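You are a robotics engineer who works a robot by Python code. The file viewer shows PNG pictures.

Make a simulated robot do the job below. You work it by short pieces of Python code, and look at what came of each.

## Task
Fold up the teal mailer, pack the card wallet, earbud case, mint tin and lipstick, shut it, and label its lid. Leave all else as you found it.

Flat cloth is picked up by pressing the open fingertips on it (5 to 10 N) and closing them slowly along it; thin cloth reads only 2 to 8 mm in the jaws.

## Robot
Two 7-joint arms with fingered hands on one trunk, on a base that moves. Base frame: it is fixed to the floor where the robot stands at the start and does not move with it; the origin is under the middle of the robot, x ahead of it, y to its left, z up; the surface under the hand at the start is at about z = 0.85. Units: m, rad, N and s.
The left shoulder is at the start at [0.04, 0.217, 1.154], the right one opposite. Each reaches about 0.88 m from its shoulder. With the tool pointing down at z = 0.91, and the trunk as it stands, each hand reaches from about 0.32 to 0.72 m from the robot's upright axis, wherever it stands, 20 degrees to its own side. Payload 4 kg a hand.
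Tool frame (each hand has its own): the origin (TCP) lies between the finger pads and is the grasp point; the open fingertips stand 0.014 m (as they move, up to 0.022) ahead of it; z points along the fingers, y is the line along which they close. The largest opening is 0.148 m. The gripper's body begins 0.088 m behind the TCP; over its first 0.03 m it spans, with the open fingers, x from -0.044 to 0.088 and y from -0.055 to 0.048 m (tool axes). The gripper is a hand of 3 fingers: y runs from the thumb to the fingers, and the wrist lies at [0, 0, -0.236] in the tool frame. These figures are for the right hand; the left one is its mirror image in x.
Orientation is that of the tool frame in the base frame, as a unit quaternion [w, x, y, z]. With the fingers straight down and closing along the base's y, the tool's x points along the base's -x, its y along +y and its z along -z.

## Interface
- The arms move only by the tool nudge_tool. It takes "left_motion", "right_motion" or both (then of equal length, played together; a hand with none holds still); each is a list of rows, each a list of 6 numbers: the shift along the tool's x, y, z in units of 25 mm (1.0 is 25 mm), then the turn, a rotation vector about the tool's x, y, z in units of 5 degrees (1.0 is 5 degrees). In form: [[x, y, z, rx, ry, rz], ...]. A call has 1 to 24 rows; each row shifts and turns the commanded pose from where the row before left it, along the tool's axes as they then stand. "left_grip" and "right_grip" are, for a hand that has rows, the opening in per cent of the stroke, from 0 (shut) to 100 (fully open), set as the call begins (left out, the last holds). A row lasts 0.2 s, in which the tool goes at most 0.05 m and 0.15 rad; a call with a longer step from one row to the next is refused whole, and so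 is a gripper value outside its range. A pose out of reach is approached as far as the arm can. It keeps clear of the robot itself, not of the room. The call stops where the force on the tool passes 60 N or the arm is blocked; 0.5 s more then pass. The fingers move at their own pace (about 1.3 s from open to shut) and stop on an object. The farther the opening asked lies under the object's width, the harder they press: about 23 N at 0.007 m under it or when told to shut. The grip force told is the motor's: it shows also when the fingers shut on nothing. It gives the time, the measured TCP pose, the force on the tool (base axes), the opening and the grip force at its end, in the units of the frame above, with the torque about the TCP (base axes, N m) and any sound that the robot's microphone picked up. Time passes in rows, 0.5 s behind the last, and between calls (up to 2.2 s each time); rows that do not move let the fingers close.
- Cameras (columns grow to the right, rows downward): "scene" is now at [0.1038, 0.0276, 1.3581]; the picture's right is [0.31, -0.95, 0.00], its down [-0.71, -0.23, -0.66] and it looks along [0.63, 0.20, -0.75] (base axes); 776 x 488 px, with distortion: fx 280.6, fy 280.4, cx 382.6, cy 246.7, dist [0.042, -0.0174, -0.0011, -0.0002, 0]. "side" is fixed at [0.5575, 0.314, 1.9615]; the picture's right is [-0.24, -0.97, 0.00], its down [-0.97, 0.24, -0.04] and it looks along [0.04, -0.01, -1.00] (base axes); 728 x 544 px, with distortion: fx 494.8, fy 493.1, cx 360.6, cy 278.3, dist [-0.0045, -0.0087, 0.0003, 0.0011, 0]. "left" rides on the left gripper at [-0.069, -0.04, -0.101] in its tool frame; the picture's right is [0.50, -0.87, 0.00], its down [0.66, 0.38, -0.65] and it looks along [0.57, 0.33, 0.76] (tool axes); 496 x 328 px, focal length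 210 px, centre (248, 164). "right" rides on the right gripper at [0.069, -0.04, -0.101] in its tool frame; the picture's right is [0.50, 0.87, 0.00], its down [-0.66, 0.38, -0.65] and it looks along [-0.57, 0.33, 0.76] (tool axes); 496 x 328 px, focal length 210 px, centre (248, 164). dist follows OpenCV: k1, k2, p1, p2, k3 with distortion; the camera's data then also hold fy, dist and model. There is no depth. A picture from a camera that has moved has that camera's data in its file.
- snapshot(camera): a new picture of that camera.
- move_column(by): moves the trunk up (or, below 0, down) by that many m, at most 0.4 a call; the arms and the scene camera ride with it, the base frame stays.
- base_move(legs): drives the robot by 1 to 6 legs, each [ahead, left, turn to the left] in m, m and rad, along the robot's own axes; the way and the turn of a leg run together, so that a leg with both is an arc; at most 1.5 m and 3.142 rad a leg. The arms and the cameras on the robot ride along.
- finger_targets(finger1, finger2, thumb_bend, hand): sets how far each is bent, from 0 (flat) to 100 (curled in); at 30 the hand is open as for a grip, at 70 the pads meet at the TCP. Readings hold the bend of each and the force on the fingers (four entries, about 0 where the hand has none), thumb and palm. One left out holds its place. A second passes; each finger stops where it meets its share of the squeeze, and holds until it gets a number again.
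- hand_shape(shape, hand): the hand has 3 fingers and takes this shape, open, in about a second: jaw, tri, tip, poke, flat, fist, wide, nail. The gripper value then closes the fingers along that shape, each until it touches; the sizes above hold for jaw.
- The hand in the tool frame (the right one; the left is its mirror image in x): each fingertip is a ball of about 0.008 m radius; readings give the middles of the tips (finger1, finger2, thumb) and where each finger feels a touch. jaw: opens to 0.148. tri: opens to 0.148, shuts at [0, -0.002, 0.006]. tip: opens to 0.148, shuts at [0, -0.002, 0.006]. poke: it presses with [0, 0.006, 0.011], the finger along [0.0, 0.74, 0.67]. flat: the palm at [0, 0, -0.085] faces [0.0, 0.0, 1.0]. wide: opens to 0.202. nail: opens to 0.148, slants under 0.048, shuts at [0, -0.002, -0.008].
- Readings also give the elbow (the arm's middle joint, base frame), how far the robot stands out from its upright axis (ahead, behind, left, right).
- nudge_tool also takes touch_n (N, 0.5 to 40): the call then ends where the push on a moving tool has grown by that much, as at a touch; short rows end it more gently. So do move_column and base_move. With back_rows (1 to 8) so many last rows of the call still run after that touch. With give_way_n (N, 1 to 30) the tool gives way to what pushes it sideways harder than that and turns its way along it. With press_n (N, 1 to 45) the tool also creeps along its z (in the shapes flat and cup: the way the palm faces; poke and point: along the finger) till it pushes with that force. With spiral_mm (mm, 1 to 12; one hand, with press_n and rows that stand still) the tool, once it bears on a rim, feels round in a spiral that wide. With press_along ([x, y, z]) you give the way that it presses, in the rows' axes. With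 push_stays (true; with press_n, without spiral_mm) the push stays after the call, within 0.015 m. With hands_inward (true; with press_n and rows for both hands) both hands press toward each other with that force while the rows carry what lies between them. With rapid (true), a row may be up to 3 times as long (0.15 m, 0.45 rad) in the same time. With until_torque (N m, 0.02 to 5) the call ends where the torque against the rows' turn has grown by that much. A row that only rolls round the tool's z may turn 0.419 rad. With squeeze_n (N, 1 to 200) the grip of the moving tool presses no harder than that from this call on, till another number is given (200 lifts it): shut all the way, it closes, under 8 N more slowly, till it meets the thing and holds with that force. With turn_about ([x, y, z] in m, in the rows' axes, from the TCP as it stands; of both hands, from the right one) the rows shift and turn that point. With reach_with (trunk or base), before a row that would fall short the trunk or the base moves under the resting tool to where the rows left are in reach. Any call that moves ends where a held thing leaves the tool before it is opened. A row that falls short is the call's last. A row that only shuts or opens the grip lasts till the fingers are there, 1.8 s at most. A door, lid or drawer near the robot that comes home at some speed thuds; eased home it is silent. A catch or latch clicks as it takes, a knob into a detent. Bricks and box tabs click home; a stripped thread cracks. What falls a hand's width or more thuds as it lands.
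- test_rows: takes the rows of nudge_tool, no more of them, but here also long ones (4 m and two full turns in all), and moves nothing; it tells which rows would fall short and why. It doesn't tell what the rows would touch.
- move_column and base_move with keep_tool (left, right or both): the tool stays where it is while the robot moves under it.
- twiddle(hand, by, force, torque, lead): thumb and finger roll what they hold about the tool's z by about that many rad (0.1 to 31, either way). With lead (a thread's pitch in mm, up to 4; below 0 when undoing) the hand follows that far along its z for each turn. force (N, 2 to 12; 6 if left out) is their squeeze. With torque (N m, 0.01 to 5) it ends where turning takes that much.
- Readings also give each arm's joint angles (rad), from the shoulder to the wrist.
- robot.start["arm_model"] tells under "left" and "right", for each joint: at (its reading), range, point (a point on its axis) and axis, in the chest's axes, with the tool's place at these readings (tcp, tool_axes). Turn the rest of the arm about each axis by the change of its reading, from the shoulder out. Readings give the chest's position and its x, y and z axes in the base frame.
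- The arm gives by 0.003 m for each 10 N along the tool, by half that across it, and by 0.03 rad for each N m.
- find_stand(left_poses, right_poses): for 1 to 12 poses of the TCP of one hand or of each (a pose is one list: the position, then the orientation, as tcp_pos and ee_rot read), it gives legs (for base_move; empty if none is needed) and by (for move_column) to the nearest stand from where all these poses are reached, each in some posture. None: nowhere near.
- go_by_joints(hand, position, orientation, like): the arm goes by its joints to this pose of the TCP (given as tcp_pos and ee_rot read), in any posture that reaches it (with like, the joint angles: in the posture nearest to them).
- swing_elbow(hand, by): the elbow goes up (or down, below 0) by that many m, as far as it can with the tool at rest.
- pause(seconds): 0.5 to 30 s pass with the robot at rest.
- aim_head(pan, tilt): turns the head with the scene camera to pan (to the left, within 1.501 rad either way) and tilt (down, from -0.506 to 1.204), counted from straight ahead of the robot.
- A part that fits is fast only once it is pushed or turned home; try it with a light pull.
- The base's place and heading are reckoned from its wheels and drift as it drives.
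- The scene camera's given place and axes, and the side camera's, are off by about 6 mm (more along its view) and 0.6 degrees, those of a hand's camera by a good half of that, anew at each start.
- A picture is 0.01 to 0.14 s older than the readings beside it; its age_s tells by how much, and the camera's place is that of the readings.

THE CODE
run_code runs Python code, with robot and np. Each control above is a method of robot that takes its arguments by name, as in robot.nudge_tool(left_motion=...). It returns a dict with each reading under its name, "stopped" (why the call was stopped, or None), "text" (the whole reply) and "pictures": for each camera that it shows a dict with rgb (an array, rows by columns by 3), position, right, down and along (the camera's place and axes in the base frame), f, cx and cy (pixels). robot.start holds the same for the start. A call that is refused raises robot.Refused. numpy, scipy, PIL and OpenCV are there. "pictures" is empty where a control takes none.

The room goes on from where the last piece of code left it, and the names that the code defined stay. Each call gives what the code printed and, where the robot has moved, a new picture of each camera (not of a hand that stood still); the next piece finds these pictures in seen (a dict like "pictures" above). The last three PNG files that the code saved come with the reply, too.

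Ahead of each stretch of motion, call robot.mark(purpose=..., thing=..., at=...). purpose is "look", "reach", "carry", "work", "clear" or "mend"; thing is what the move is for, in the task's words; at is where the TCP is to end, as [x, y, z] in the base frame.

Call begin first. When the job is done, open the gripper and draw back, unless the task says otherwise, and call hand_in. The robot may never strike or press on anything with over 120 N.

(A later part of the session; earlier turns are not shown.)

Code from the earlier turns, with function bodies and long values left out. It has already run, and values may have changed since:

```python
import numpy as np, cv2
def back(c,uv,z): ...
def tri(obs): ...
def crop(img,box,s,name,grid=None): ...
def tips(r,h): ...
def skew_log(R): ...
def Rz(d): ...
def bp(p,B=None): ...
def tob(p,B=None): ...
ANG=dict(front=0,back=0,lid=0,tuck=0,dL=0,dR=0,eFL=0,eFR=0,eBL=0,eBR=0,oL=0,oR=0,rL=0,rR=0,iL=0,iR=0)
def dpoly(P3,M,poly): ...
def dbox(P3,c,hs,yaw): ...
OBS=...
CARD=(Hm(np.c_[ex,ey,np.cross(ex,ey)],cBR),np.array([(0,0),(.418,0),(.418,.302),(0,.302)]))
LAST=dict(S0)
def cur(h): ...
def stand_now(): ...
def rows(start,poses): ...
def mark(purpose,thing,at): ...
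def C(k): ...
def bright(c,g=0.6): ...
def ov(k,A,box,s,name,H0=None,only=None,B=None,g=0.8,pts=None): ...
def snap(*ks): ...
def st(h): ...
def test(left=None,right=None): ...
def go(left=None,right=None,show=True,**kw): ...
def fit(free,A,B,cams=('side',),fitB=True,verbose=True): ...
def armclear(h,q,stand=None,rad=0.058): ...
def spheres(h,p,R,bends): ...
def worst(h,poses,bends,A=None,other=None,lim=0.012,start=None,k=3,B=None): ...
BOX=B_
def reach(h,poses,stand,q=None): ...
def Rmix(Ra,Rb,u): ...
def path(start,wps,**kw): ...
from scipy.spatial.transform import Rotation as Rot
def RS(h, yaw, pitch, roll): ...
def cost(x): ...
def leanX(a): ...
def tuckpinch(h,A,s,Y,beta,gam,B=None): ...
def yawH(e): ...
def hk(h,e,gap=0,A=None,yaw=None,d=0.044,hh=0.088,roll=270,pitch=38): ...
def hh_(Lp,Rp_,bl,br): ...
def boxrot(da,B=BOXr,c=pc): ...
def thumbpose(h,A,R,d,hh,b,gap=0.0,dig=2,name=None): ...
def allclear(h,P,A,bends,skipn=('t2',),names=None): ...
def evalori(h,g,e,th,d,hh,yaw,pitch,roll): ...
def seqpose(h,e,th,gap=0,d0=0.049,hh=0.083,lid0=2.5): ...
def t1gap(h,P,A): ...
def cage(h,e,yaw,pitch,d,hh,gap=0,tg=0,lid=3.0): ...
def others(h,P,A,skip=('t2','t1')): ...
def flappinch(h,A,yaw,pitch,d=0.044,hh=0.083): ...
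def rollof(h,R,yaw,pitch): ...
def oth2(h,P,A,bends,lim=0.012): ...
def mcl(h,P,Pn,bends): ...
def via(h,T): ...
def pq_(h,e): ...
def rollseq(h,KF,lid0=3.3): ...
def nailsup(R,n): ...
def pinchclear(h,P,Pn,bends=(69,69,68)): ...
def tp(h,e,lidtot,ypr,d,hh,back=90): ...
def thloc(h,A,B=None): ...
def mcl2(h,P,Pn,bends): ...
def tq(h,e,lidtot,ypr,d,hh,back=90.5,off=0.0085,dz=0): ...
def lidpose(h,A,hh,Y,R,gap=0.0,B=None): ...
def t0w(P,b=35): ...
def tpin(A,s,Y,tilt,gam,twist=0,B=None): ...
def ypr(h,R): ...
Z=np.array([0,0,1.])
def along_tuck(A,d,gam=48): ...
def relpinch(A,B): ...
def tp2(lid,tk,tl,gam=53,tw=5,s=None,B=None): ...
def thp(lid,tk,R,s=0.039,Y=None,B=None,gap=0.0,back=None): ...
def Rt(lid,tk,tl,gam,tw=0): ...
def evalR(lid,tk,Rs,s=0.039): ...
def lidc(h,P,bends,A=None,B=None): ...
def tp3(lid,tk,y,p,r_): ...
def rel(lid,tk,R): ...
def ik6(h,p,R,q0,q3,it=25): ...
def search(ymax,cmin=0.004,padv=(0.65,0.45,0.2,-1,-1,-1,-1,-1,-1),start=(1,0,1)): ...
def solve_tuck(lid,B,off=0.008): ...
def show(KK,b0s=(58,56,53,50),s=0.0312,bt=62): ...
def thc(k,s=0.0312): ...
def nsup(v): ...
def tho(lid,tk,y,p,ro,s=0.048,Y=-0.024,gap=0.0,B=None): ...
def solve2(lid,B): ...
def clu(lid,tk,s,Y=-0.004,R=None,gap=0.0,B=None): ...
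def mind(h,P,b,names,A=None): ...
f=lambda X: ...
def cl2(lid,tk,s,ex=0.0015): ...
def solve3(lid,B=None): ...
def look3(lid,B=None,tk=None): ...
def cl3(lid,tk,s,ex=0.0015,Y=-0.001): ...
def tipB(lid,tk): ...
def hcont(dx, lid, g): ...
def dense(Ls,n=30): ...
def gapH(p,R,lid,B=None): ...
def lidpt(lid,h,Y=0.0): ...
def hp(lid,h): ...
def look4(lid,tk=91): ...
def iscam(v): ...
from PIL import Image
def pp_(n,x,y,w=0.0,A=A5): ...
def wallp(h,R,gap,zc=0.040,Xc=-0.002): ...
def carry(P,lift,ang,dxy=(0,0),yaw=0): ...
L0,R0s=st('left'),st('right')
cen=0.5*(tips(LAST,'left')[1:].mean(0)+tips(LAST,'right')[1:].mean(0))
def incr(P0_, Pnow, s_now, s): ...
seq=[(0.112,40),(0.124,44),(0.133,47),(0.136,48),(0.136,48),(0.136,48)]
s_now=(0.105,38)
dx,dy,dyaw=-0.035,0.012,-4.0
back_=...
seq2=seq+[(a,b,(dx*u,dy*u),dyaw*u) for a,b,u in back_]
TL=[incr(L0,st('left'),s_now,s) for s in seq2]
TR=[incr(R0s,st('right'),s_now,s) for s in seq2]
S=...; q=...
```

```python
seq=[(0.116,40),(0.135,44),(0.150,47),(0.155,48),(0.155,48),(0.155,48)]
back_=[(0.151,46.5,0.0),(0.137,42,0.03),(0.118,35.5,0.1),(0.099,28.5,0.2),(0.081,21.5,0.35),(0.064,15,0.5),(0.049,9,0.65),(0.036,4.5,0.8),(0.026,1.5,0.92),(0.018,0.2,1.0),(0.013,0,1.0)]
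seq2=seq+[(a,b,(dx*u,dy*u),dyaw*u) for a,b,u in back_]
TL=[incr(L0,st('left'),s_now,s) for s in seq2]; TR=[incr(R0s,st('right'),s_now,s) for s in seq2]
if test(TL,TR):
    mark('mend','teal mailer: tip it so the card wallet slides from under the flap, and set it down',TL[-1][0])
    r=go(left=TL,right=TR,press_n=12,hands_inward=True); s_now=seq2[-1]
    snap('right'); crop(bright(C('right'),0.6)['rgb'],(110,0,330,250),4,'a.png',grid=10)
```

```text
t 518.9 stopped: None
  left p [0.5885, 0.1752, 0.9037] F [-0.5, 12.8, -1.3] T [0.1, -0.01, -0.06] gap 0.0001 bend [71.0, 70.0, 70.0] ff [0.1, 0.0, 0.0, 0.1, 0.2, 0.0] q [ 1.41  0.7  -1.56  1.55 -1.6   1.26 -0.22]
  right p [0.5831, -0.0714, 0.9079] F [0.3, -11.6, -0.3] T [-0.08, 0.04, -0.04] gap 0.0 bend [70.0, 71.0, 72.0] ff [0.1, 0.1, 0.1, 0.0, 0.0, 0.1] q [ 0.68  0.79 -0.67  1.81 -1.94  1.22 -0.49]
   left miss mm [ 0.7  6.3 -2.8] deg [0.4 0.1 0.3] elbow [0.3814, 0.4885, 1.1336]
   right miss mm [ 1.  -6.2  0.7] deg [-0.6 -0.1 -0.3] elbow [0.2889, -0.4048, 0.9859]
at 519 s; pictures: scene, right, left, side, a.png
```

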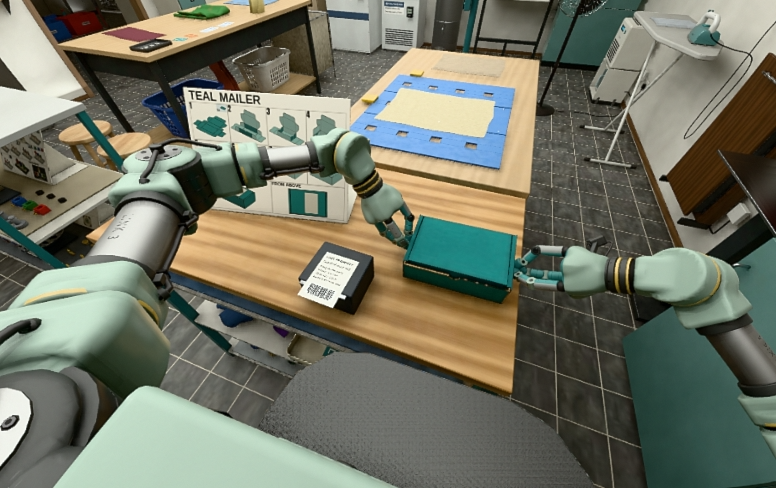

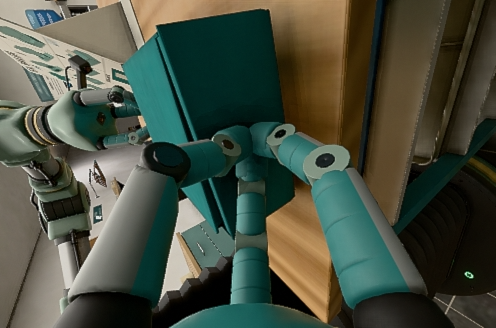

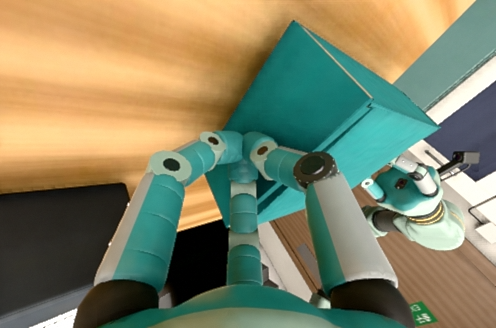

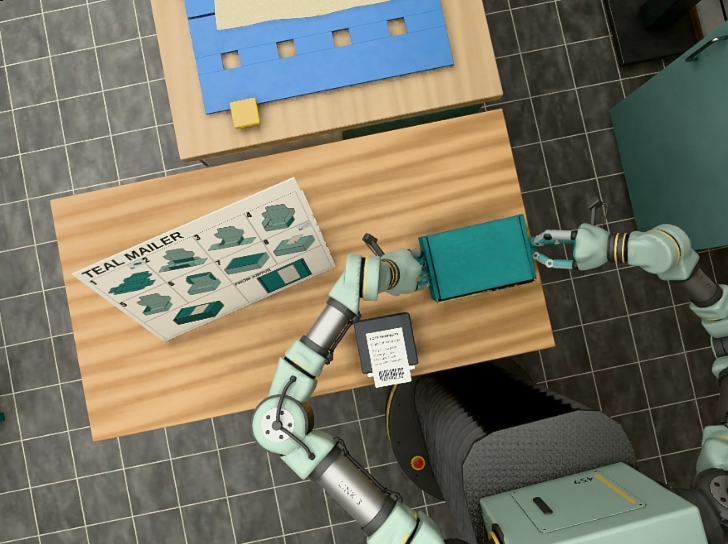

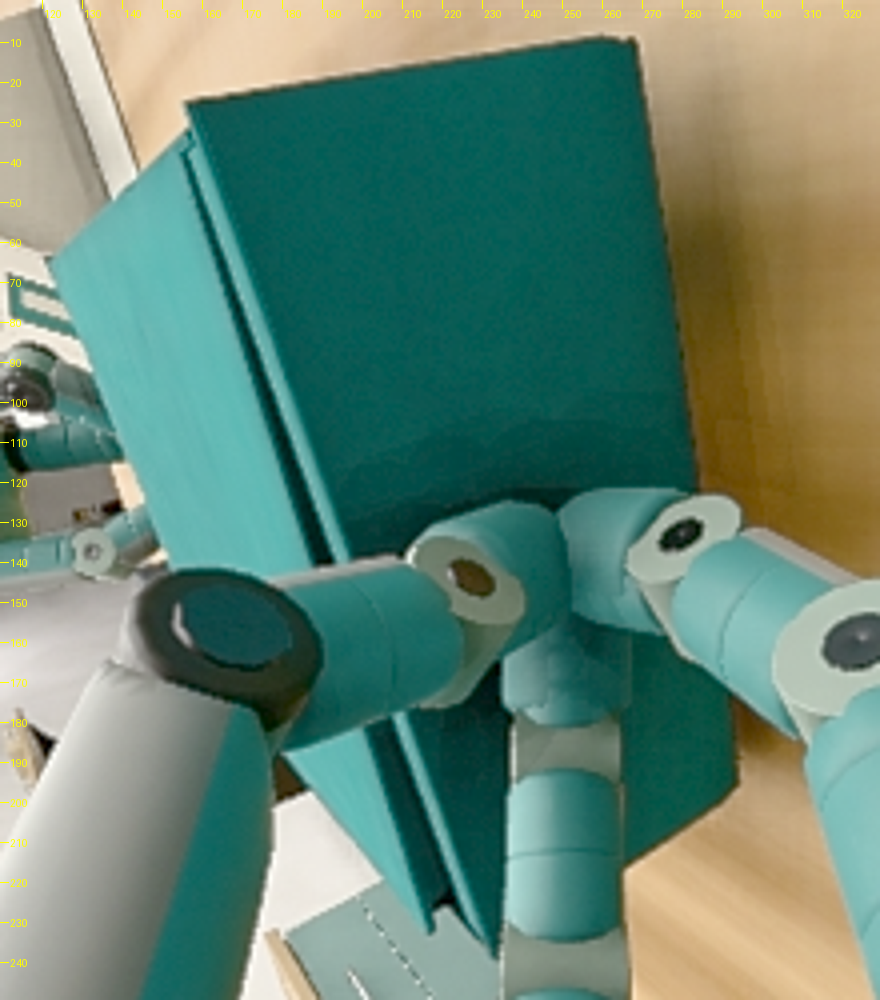

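```python
L1,R1=st('left'),st('right'); dl=0.8938-cur('left')[0][2]; dr=0.8934-cur('right')[0][2]
us=[0.2,0.45,0.7,0.9,1.0]
r=go(left=[(L1[0]+u*dl*Z,L1[1]) for u in us],right=[(R1[0]+u*dr*Z,R1[1]) for u in us],press_n=10,hands_inward=True)
snap('right'); crop(bright(C('right'),0.6)['rgb'],(110,0,330,250),4,'a.png',grid=10)
```

```text
t 520.3 stopped: None
  left p [0.59, 0.174, 0.8955] F [0.3, 9.7, -0.8] T [0.06, -0.05, -0.07] gap 0.0001 bend [71.0, 70.0, 70.0] ff [0.0, 0.0, 0.1, 0.1, 0.0, 0.0] q [ 1.39  0.7  -1.56  1.54 -1.6   1.25 -0.23]
  right p [0.5838, -0.0723, 0.8935] F [-0.4, -11.4, -0.3] T [-0.02, 0.02, -0.04] gap 0.0 bend [70.0, 71.0, 72.0] ff [0.0, 0.0, 0.0, 0.0, 0.1, 0.1] q [ 0.66  0.78 -0.67  1.79 -1.93  1.2  -0.52]
   left miss mm [2.4 4.6 0.1] deg [0.2 0.3 0.2] elbow [0.3775, 0.4888, 1.1306]
   right miss mm [ 1.  -6.7  0.3] deg [-0.4 -0.1 -0.2] elbow [0.2856, -0.401, 0.9788]
at 520 s; pictures: scene, right, left, side, a.png
```

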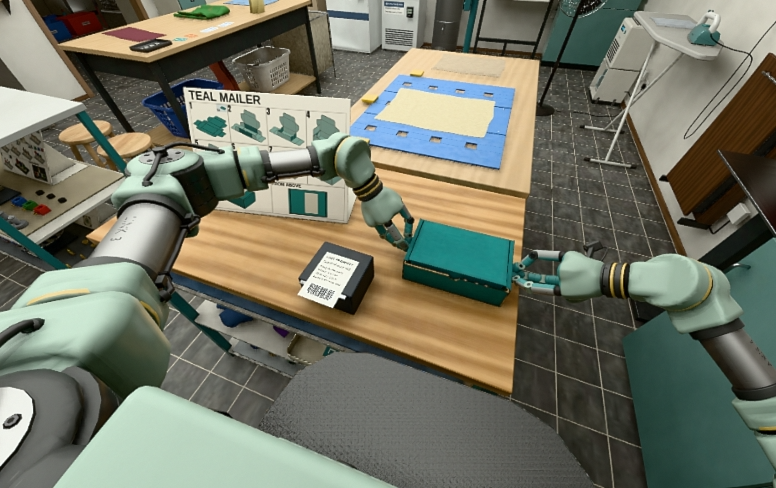

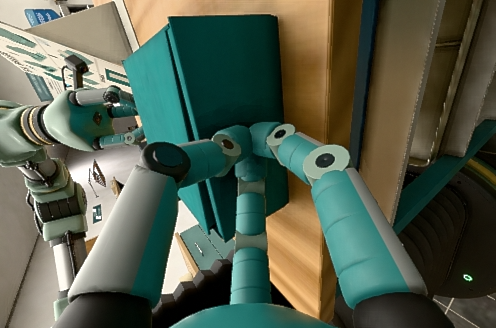

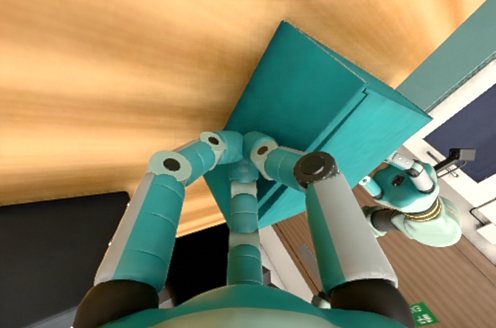

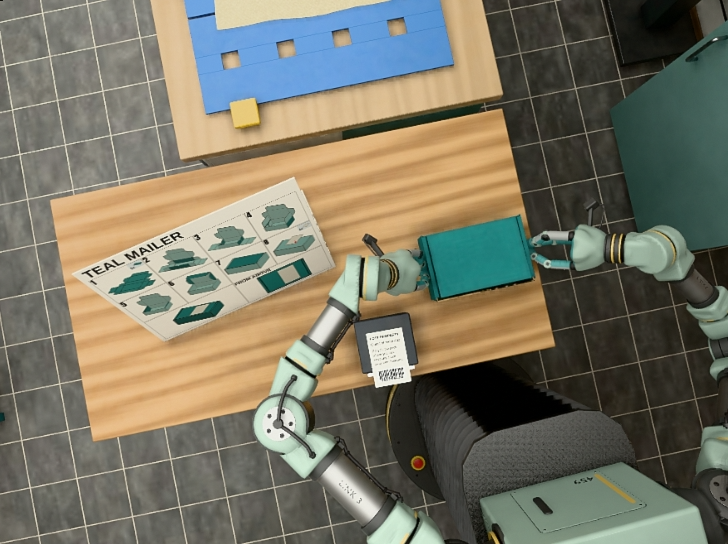

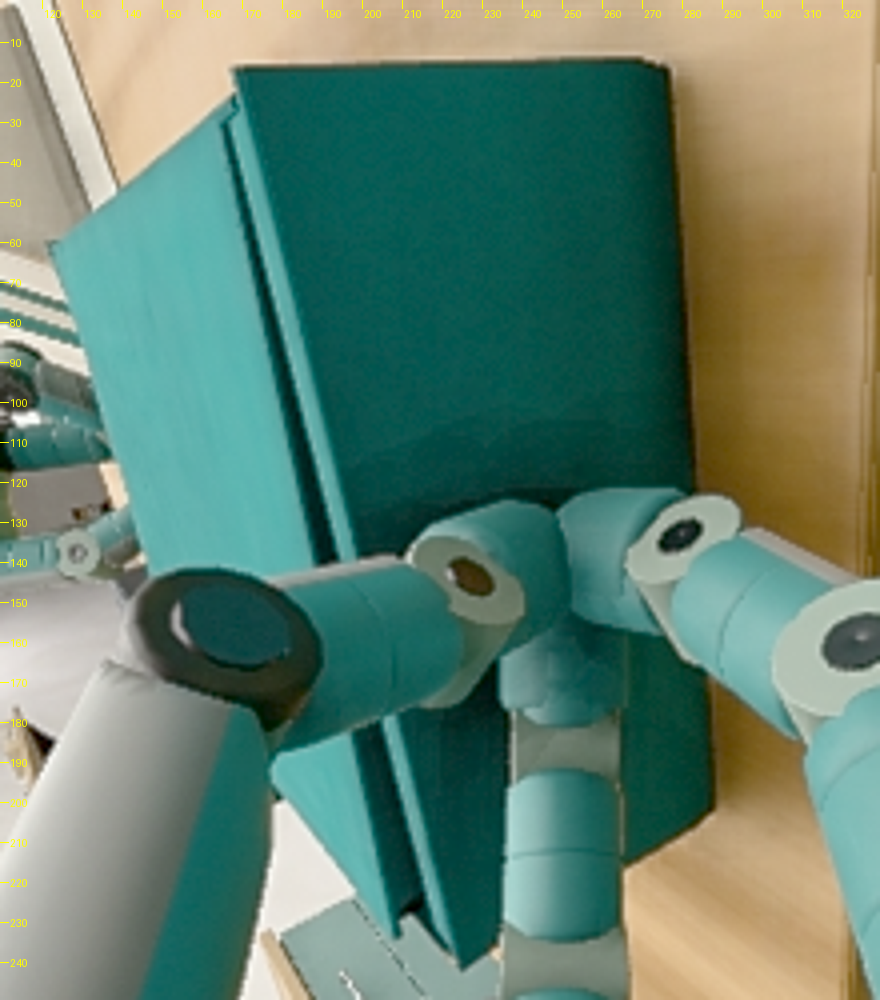

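```python
snap('scene','side')
_,Bf=fit([],ANG,[0.586,0.051,-1.3],cams=('side','scene')); print(Bf)
BOX[:]=[0.5858,0.0512,-1.3]; XB=Rz(BOX[2])[:,0]; YB=Rz(BOX[2])[:,1]
ov('scene',{},(390,190,570,330),6,'a.png',only=['lid','front','oR','oL'])
ov('side',{},(400,190,580,320),6,'c.png',only=['lid','front','oR','oL'])
RP=RS('right',40,52,207)
PPr=lidpose('right',{'lid':86.5},0.097,-0.02,RP,gap=0.006)
pr,Rr0=st('right'); pl,Rl=st('left'); ar=cur('right')[0]; al=cur('left')[0]
wr=[(ar-0.008*YB,Rr0),(ar-0.016*YB+0.022*Z,Rmix(Rr0,RP,0.15)),(bp([-0.012,-0.115,0.098]),Rmix(Rr0,RP,0.5)),(PPr[0]+0.018*Z-0.025*YB,Rmix(Rr0,RP,0.92)),PPr]
AR=[(pr*0.5+ar*0.5,Rr0),(ar-0.002*YB,Rr0)]+path((ar-0.002*YB,Rr0),wr,n=10)
AL=[(pl*0.5+al*0.5,Rl),(al+0.002*YB,Rl)]+path((al+0.002*YB,Rl),[(al+0.012*YB+0.002*Z,Rl),(al+0.02*YB+0.012*Z,Rl)],n=5)
print(worst('right',AR[2:],[70]*3,lim=0.010,start=AR[1])); print(worst('left',AL[2:],[70]*3,lim=0.02,start=AL[2])); print(test(AL,AR))
```

```text
box [ 0.5879  0.052  -1.0989] {'front': 86.0, 'back': 91.0, 'lid': 86.5, 'tuck': 91.0, 'dL': 89.0, 'dR': 89.0, 'eFL': 90.0, 'eFR': 90.0, 'eBL': 90.0, 'eBR': 90.0, 'oL': 90.0, 'oR': 90.0, 'rL': 90.0, 'rR': 90.0, 'iL': 90.0, 'iR': 90.0}
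[0.5878621055652439, 0.05197273917322922, -1.0989089815633013]
{'t2-oR': (5, 0), 't1-oR': (6, 0), 't2-eBR': (7, 0), 't1-eFR': (8, 0), 't0-lid': (8, 9), 'f2-oR': (9, 0), 'f1-oR': (9, 0), 'f0-lid': (9, 9), 't1-eBR': (10, 0)}
{'t2-oL': (5, 0), 't1-oL': (6, 0), 't2-eBL': (7, 0), 'f1-oL': (7, 0), 't1-eFL': (8, 0), 'f2-oL': (8, 0), 'f1-eFL': (9, 0), 'f1-rL': (9, 0), 'f2-eBL': (10, 0), 't1-eBL': (10, 0), 't2-iL': (12, 0), 't2-eFL': (13, 0), 'f2-rL': (13, 0), 't1-iL': (13, 0), 'f1-eBL': (14, 0), 't0-oL': (14, 0), 'f1-iL': (14, 0), 'f2-iL': (15, 0), 't2-dL': (16, 0), 'f2-eFL': (17, 0), 't0-eBL': (17, 0), 't1-dL': (17, 0), 't0-eFL': (18, 0), 'f1-dL': (18, 0), 'f2-dL': (19, 0), 't2-rL': (19, 0), 't1-rL': (20, 0)}
True
at 520 s; pictures: scene, side, a.png, c.png
```

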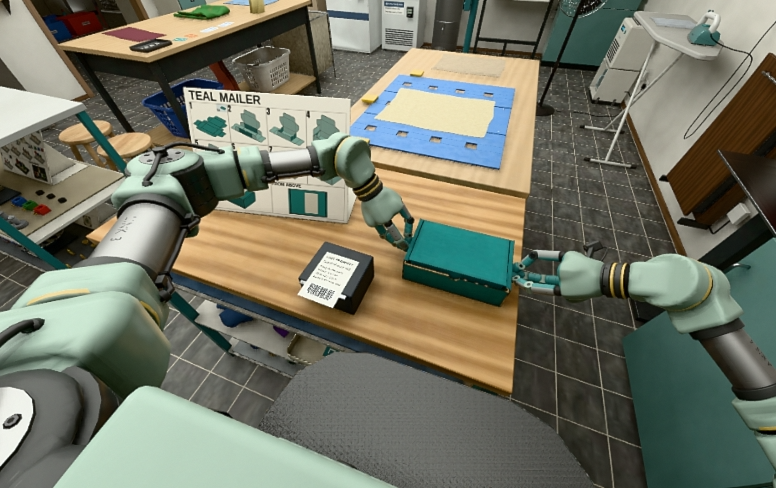

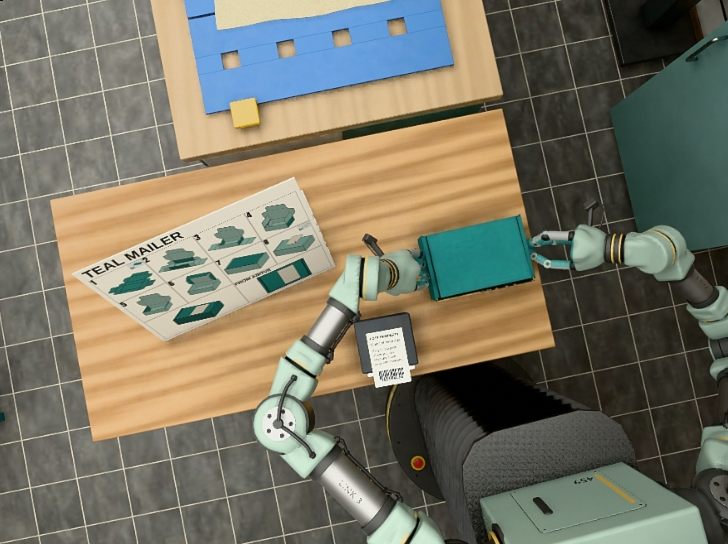

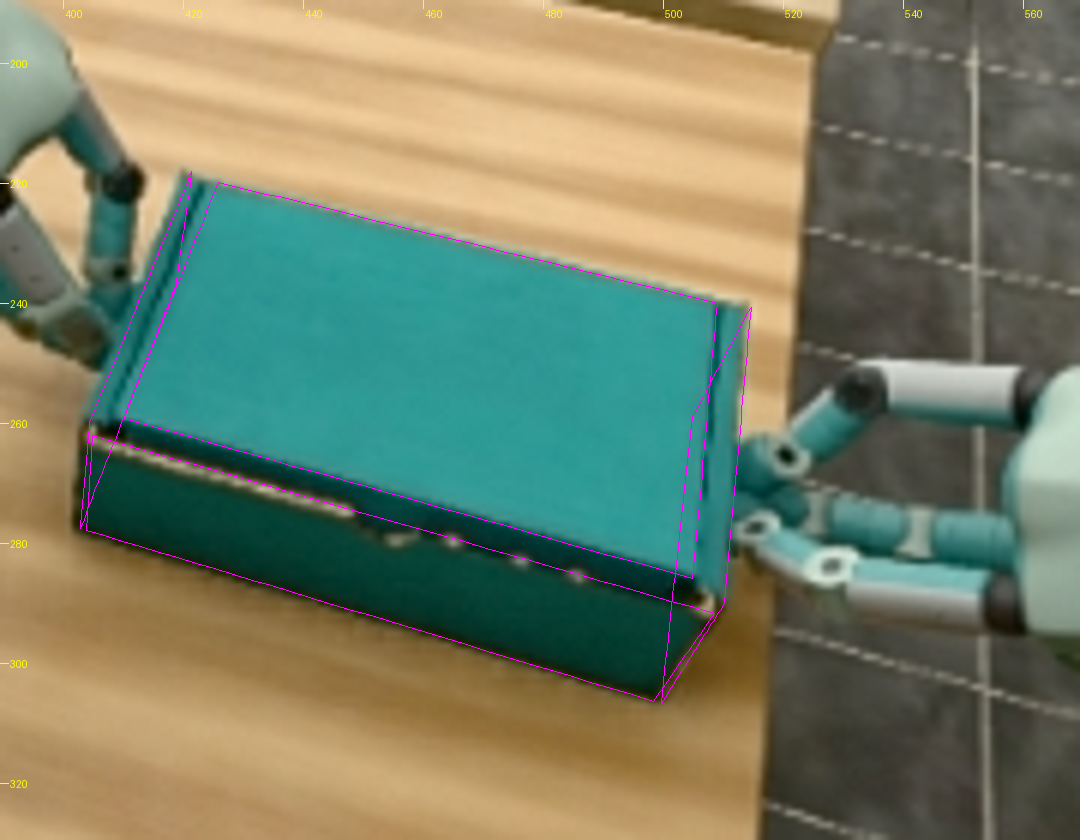

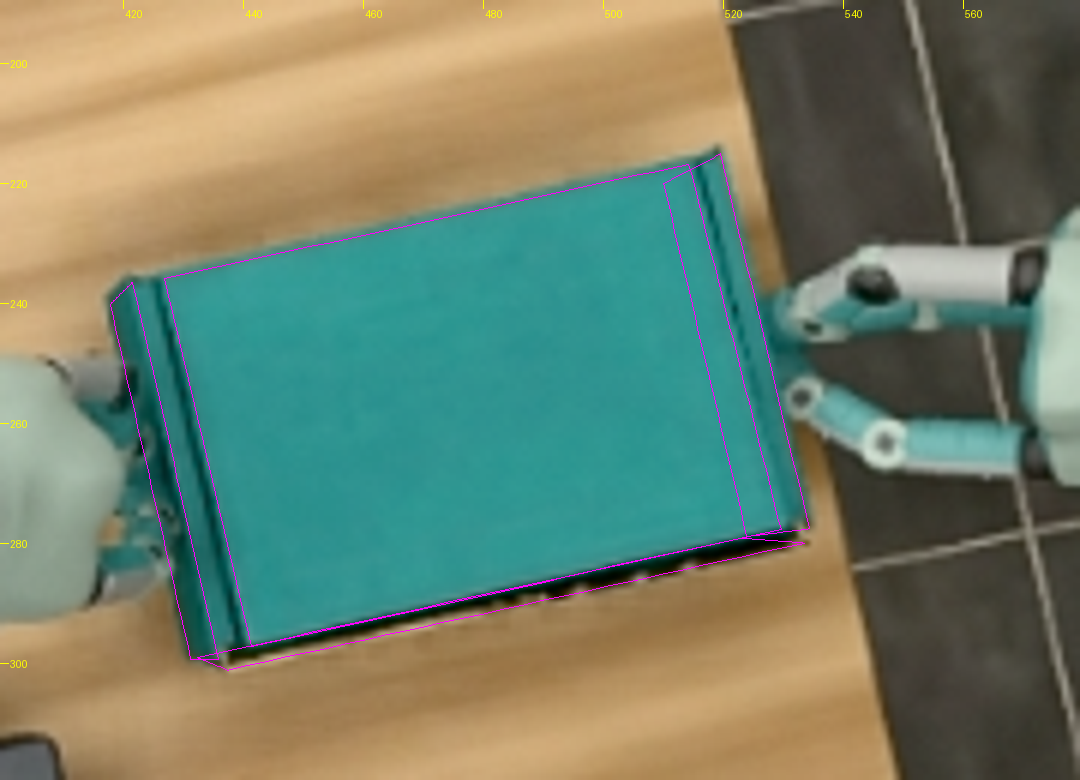

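```python
BOX[:]=[0.5865,0.0522,-1.2]; XB=Rz(BOX[2])[:,0]; YB=Rz(BOX[2])[:,1]
mark('mend','teal mailer lid: press it home again',PPr[0]-0.012*Z)
r=go(left=AL,right=AR)
snap('left'); KEEP3=dict(C('left'))
if r['stopped'] is None:
    P=st('right'); r=go(right=[(P[0]-Z*d,P[1]) for d in np.arange(0.003,0.0225,0.003)],touch_n=8)
    print(tob(tips(LAST,'right')))
snap('left')
a=bright(KEEP3,0.8)['rgb'][10:250,200:460]; b=bright(C('left'),0.8)['rgb'][10:250,200:460]
Image.fromarray(np.concatenate([a,b],1)).resize((1560,720),Image.BICUBIC).save('a.png')
```

```text
t 523.2 stopped: None
  left p [0.5917, 0.1953, 0.9074] F [0.7, -0.3, 0.6] T [0.01, -0.01, -0.03] gap 0.0001 bend [71.0, 70.0, 70.0] ff [0.1, 0.1, 0.0, 0.1, 0.1, 0.0] q [ 1.41  0.74 -1.55  1.53 -1.57  1.28 -0.29]
  right p [0.5563, 0.0311, 0.9484] F [0.0, -0.3, -0.1] T [0.01, 0.0, 0.0] gap 0.0 bend [71.0, 71.0, 71.0] ff [0.0, 0.0, 0.1, 0.0, 0.0, 0.1] q [ 1.02  0.55 -1.01  2.13 -2.72  1.72  0.44]
   left miss mm [ 1.2  1.3 -0.1] deg [-0.3  0.3  0.2] elbow [0.3721, 0.5013, 1.1349]
   right miss mm [-0.6 -0.8  2.4] deg [0.  0.1 0.3] elbow [0.3842, -0.3274, 1.0245]
t 525.4 stopped: stopped in row 7 (right hand): the force on the tool changed by as much as was asked; the commanded pose now lies on the row's line, as far along as the tool got
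  ( left [0.5918, 0.1952, 0.907] F [-1.4, -0.4, 0.2] )
  right p [0.5566, 0.0313, 0.9307] F [-1.2, 0.9, 3.2] T [-0.02, 0.01, -0.03] gap 0.0 bend [71.0, 71.0, 71.0] ff [0.0, 0.0, 0.0, 0.0, 0.0, 0.1] q [ 0.98  0.55 -1.02  2.12 -2.74  1.68  0.44]
   right miss mm [-0.6 -0.3  5.1] deg [-0.   0.1  0.3] elbow [0.3785, -0.3276, 1.0154]
[[-0.0264 -0.0241  0.0726]
 [-0.0325 -0.0145  0.0744]
 [-0.0232 -0.0183  0.0797]]
at 525 s; pictures: scene, right, left, side, a.png
```

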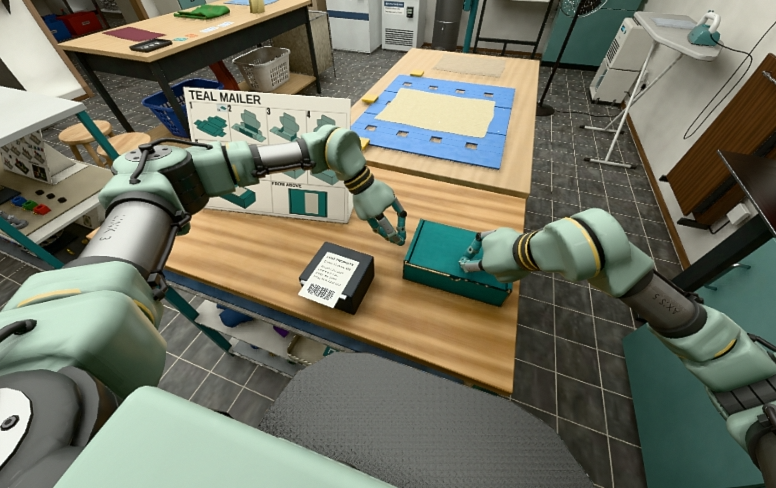

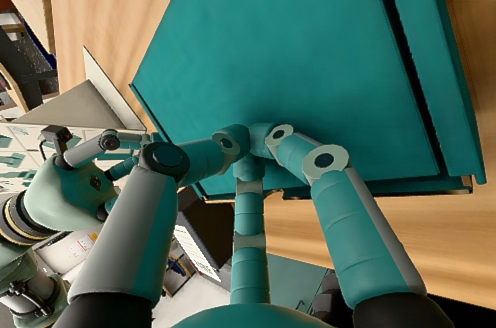

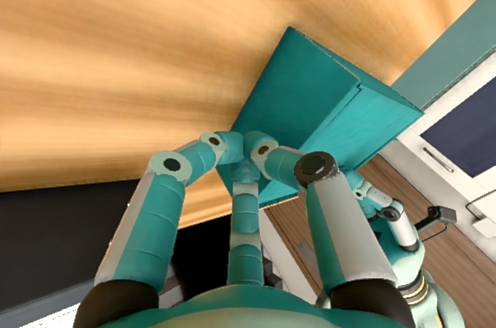

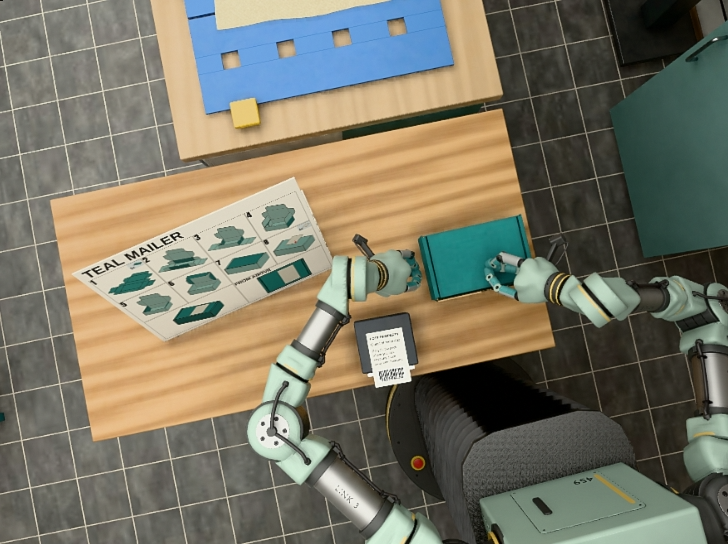

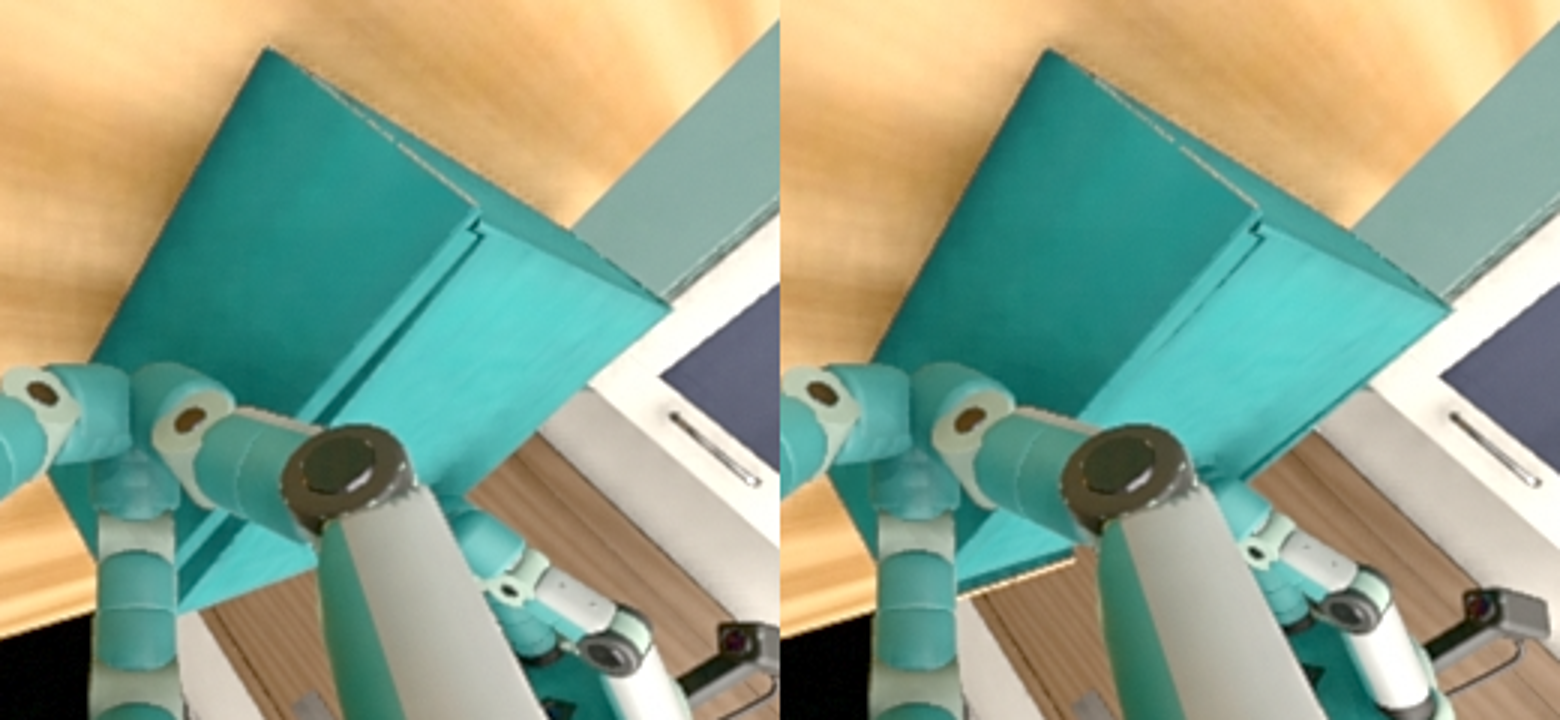

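```python
ANG['lid']=91; ANG['tuck']=90
snap('scene','side','right')
cs_,cd_=C('scene'),C('side')
sc=dict(BL=(280+472/10-.5,230+217/10-.5),BR=(280+795/10-.5,230+322/10-.5),FL=(280+170/10-.5,230+648/10-.5),FR=(280+531/10-.5,230+781/10-.5))
sd=dict(BL=(335+305/10-.5,300+338/10-.5),BR=(335+668/10-.5,300+270/10-.5),FL=(335+408/10-.5,300+881/10-.5),FR=(335+768/10-.5,300+812/10-.5))
for k in sc: print(k,tri([(cs_,sc[k]),(cd_,sd[k])]),np.round(back(cs_,[sc[k]],0.925)[0],4),np.round(back(cd_,[sd[k]],0.925)[0],4))
def Rpinch(yaw,pitch=0,up=True):
    R=np.c_[[0,-1,0],[0,0,-1],[1,0,0.]] if up else np.c_[[0,1,0],[0,0,1],[1,0,0.]]
    return Rz(yaw)@Rot.from_euler('y',pitch,degrees=True).as_matrix()@R
def quat(R): q=Rot.from_matrix(R).as_quat(); return [float(q[3]),float(q[0]),float(q[1]),float(q[2])]
for yw in(0,-15,-30):
    Rg=Rpinch(-3.8+yw); pg=np.array([0.376,0.296,0.925]); Rp=Rz(-1.2)@Rot.from_euler('y',14,degrees=True).as_matrix()@Rpinch(yw); pp=bp([-0.053,-0.02,0.09])
    f=robot.find_stand(left_poses=[[float(x) for x in p]+quat(R) for p,R in((pg-0.035*Rg[:,2],Rg),(pg,Rg),(pp,Rp))])
    print(yw,f['text'][:400])
```

```text
BL (array([0.4851, 0.3236, 0.9223]), [array([ 0.8, -0.1]), array([-0.5,  0.6])]) [0.4824 0.3236 0.925 ] [0.4862 0.3223 0.925 ]
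BR (array([0.4809, 0.2466, 0.9227]), [array([ 0.9, -0.1]), array([-0.6,  0.6])]) [0.4784 0.2473 0.925 ] [0.482  0.2451 0.925 ]
FL (array([0.3699, 0.3296, 0.9223]), [array([ 0.9, -0.2]), array([-0.4,  0.6])]) [0.3677 0.3295 0.925 ] [0.3714 0.3284 0.925 ]
FR (array([0.3663, 0.2529, 0.922 ]), [array([ 0.6, -0.1]), array([-0.4,  0.4])]) [0.3643 0.2527 0.925 ] [0.3674 0.2521 0.925 ]
0 legs: []
by: 0.1
-15 legs: []
by: 0.0
-30 legs: []
by: 0.0
at 525 s; pictures: scene, side
```

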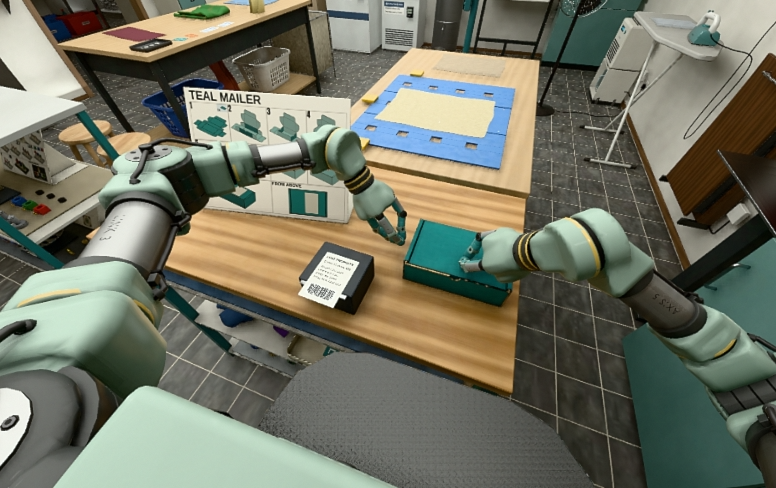

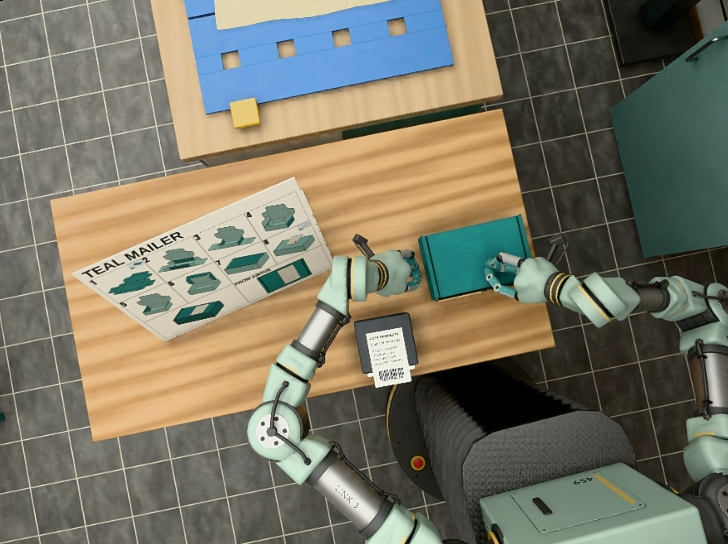

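```python
LF=np.array([0.3675,0.2925,0.9235]); LYAW=-3.5; LX=Rz(LYAW)[:,0]; LY=Rz(LYAW)[:,1]
pl,Rl=st('left')
def Ry_(a): return Rot.from_euler('y',a,degrees=True).as_matrix()
def gpose(yw,up,depth=0.010,back=0.0,dz=0.0):
    R=Rpinch(LYAW+yw,0,up); return (LF+LX*(depth-back)+dz*Z-R@np.array([0,-0.001,0.006]),R)
def ppose(yw,up,phi=14,lift=0.0,depth=0.010,dX=0,dY=0):
    Rlab=Rz(BOX[2])@Ry_(phi); far=bp([0.056+dX,-0.020+dY,0.0675+lift]); c=far-Rlab[:,0]*(0.114-depth); R=Rlab@Rpinch(yw,0,up)
    return (c-R@np.array([0,-0.001,0.006]),R)
def longtest(h,poses):
    r=robot.test_rows(**{h+'_motion':rows(st(h),poses)}); return r['text']
for up in(True,False):
  for yw in(-10,-20,-30):
    Pg=gpose(yw,up); Pp=ppose(yw,up); pre=gpose(yw,up,back=0.035)
    print(up,yw,'turn',round(np.degrees(np.linalg.norm(skew_log(Rl.T@Pg[1])))))
    wl=[(np.array([0.56,0.22,0.975]),Rmix(Rl,Pg[1],0.12)),(np.array([0.44,0.28,1.0]),Rmix(Rl,Pg[1],0.5)),(np.array([0.345,0.305,0.975]),Rmix(Rl,Pg[1],0.85)),pre,Pg,(Pg[0]+0.03*Z-0.01*LX,Pg[1]),(np.array([0.44,0.13,0.975]),Rmix(Pg[1],Pp[1],0.5)),(Pp[0]+0.02*Z,Pp[1]),Pp]
    print(longtest('left',wl)[:700])
    q=None
    for P in path(st('left'),wl,n=40): o,q=reach('left',[P],stand_now(),q)
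    o,q1=reach('left',path(st('left'),wl[:5],n=25),stand_now()); print('  pinch',np.round(q1,2),armclear('left',q1),'place',np.round(q,2),armclear('left',q))
```

```text
True -10 turn 84
left hand would fall short: row 2, 3, 4, 5, 6, 7, 8, 9 (row 2: joint 4 at its end (1 is at the shoulder); short by 0.027 m and 0.105 rad; another posture of the arm reaches the last pose; with reach_with the robot looks for a place from which the rows are in reach)
left fingertips at the last pose, as now bent (base frame): [[0.54, 0.038, 0.938], [0.54, 0.028, 0.939], [0.542, 0.033, 0.947]]
  pinch [ 1.88  2.21 -2.52  2.46 -2.81 -0.13  0.64] (array([-0.101,  0.57 ,  1.096]), {'table': 201, 'printer': 244, 'label': 224, 'card': 432}) place [-0.24 -0.35 -0.19  2.13 -2.81  0.61 -0.91] (array([0.041, 0.138, 0.843]), {'table': 11, 'printer': 69, 'label': 69, 'card': 343})
True -20 turn 80
left hand would fall short: row 2, 3, 4, 5, 6, 7, 8, 9 (row 2: joint 4 at its end (1 is at the shoulder); short by 0.013 m and 0.052 rad; another posture of the arm reaches the last pose; with reach_with the robot looks for a place from which the rows are in reach)
left fingertips at the last pose, as now bent (base frame): [[0.54, 0.038, 0.938], [0.539, 0.028, 0.939], [0.542, 0.033, 0.947]]
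  pinch [ 1.85  2.12 -2.52  2.46 -2.81 -0.17  0.66] (array([-0.076,  0.588,  1.109]), {'table': 192, 'printer': 233, 'label': 214, 'card': 421}) place [-0.17 -0.35 -0.13  2.17 -2.81  0.87 -0.97] (array([0.062, 0.14 , 0.839]), {'table': 25, 'printer': 45, 'label': 44, 'card': 324})
True -30 turn 76
left hand would fall short: row 3, 4, 5, 6, 7, 8, 9 (row 3: joint 4 at its end (1 is at the shoulder); short by 0.093 m and 0.436 rad; another posture of the arm reaches the last pose; with reach_with the robot looks for a place from which the rows are in reach)
left fingertips at the last pose, as now bent (base frame): [[0.541, 0.038, 0.937], [0.538, 0.028, 0.939], [0.542, 0.033, 0.947]]
  pinch [ 0.44  1.43 -1.69  2.35 -1.43 -1.1  -0.47] (array([0.116, 0.627, 1.107]), {'table': 133, 'printer': 184, 'label': 160, 'card': 396}) place [ 0.18  0.18 -0.62  2.28  0.33 -1.14 -2.47] (array([0.179, 0.317, 0.83 ]), {'table': 46, 'printer': 47, 'label': 32, 'card': 329})
False -10 turn 171
left hand would fall short: row 6, 7, 8, 9 (row 6: joint 4 at its end (1 is at the shoulder); short by 0.03 m and 0.0 rad; another posture of the arm reaches the last pose; with reach_with the robot looks for a place from which the rows are in reach)
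left fingertips at the last pose, as now bent (base frame): [[0.541, 0.028, 0.95], [0.544, 0.038, 0.948], [0.54, 0.033, 0.941]]
  pinch [-0.06  1.21 -1.25  2.46  1.28  1.37 -1.62] (array([0.086, 0.601, 1.027]), {'table': 158, 'printer': 204, 'label': 171, 'card': 440}) place [ 0.3   0.1  -0.94  2.24  2.11  1.58 -2.87] (array([0.214, 0.283, 0.837]), {'table': 47, 'printer': 85, 'label': 66, 'card': 365})
False -20 turn 165
left hand would fall short: row 6, 7, 8, 9 (row 6: joint 4 at its end (1 is at the shoulder); short by 0.01 m and 0.0 rad; another posture of the arm reaches the last pose; with reach_with the robot looks for a place from which the rows are in reach)
left fingertips at the last pose, as now bent (base frame): [[0.54, 0.029, 0.95], [0.545, 0.037, 0.948], [0.54, 0.033, 0.941]]
  pinch [ 0.26  1.35 -1.58  2.43  1.23  1.27 -1.39] (array([0.114, 0.619, 1.076]), {'table': 151, 'printer': 195, 'label': 166, 'card': 422}) place [ 0.36  0.25 -0.94  2.28  2.38  1.42 -2.75] (array([0.232, 0.339, 0.851]), {'table': 40, 'printer': 57, 'label': 33, 'card': 336})
False -30 turn 159
left hand would fall short: row 7, 8, 9 (row 7: joint 4 at its end (1 is at the shoulder); short by 0.158 m and 0.105 rad; another posture of the arm reaches the last pose; with reach_with the robot looks for a place from which the rows are in reach)
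left fingertips at the last pose, as now bent (base frame): [[0.539, 0.029, 0.95], [0.546, 0.037, 0.948], [0.54, 0.033, 0.941]]
  pinch [ 0.42  1.43 -1.67  2.35  1.12  1.09 -1.06] (array([0.115, 0.627, 1.108]), {'table': 133, 'printer': 184, 'label': 160, 'card': 396}) place [ 0.63  0.5  -1.2   2.28  2.53  1.25 -2.34] (array([0.293, 0.422, 0.918]), {'table': 32, 'printer': 29, 'label': 2, 'card': 283})
at 525 s; pictures: scene, side
```

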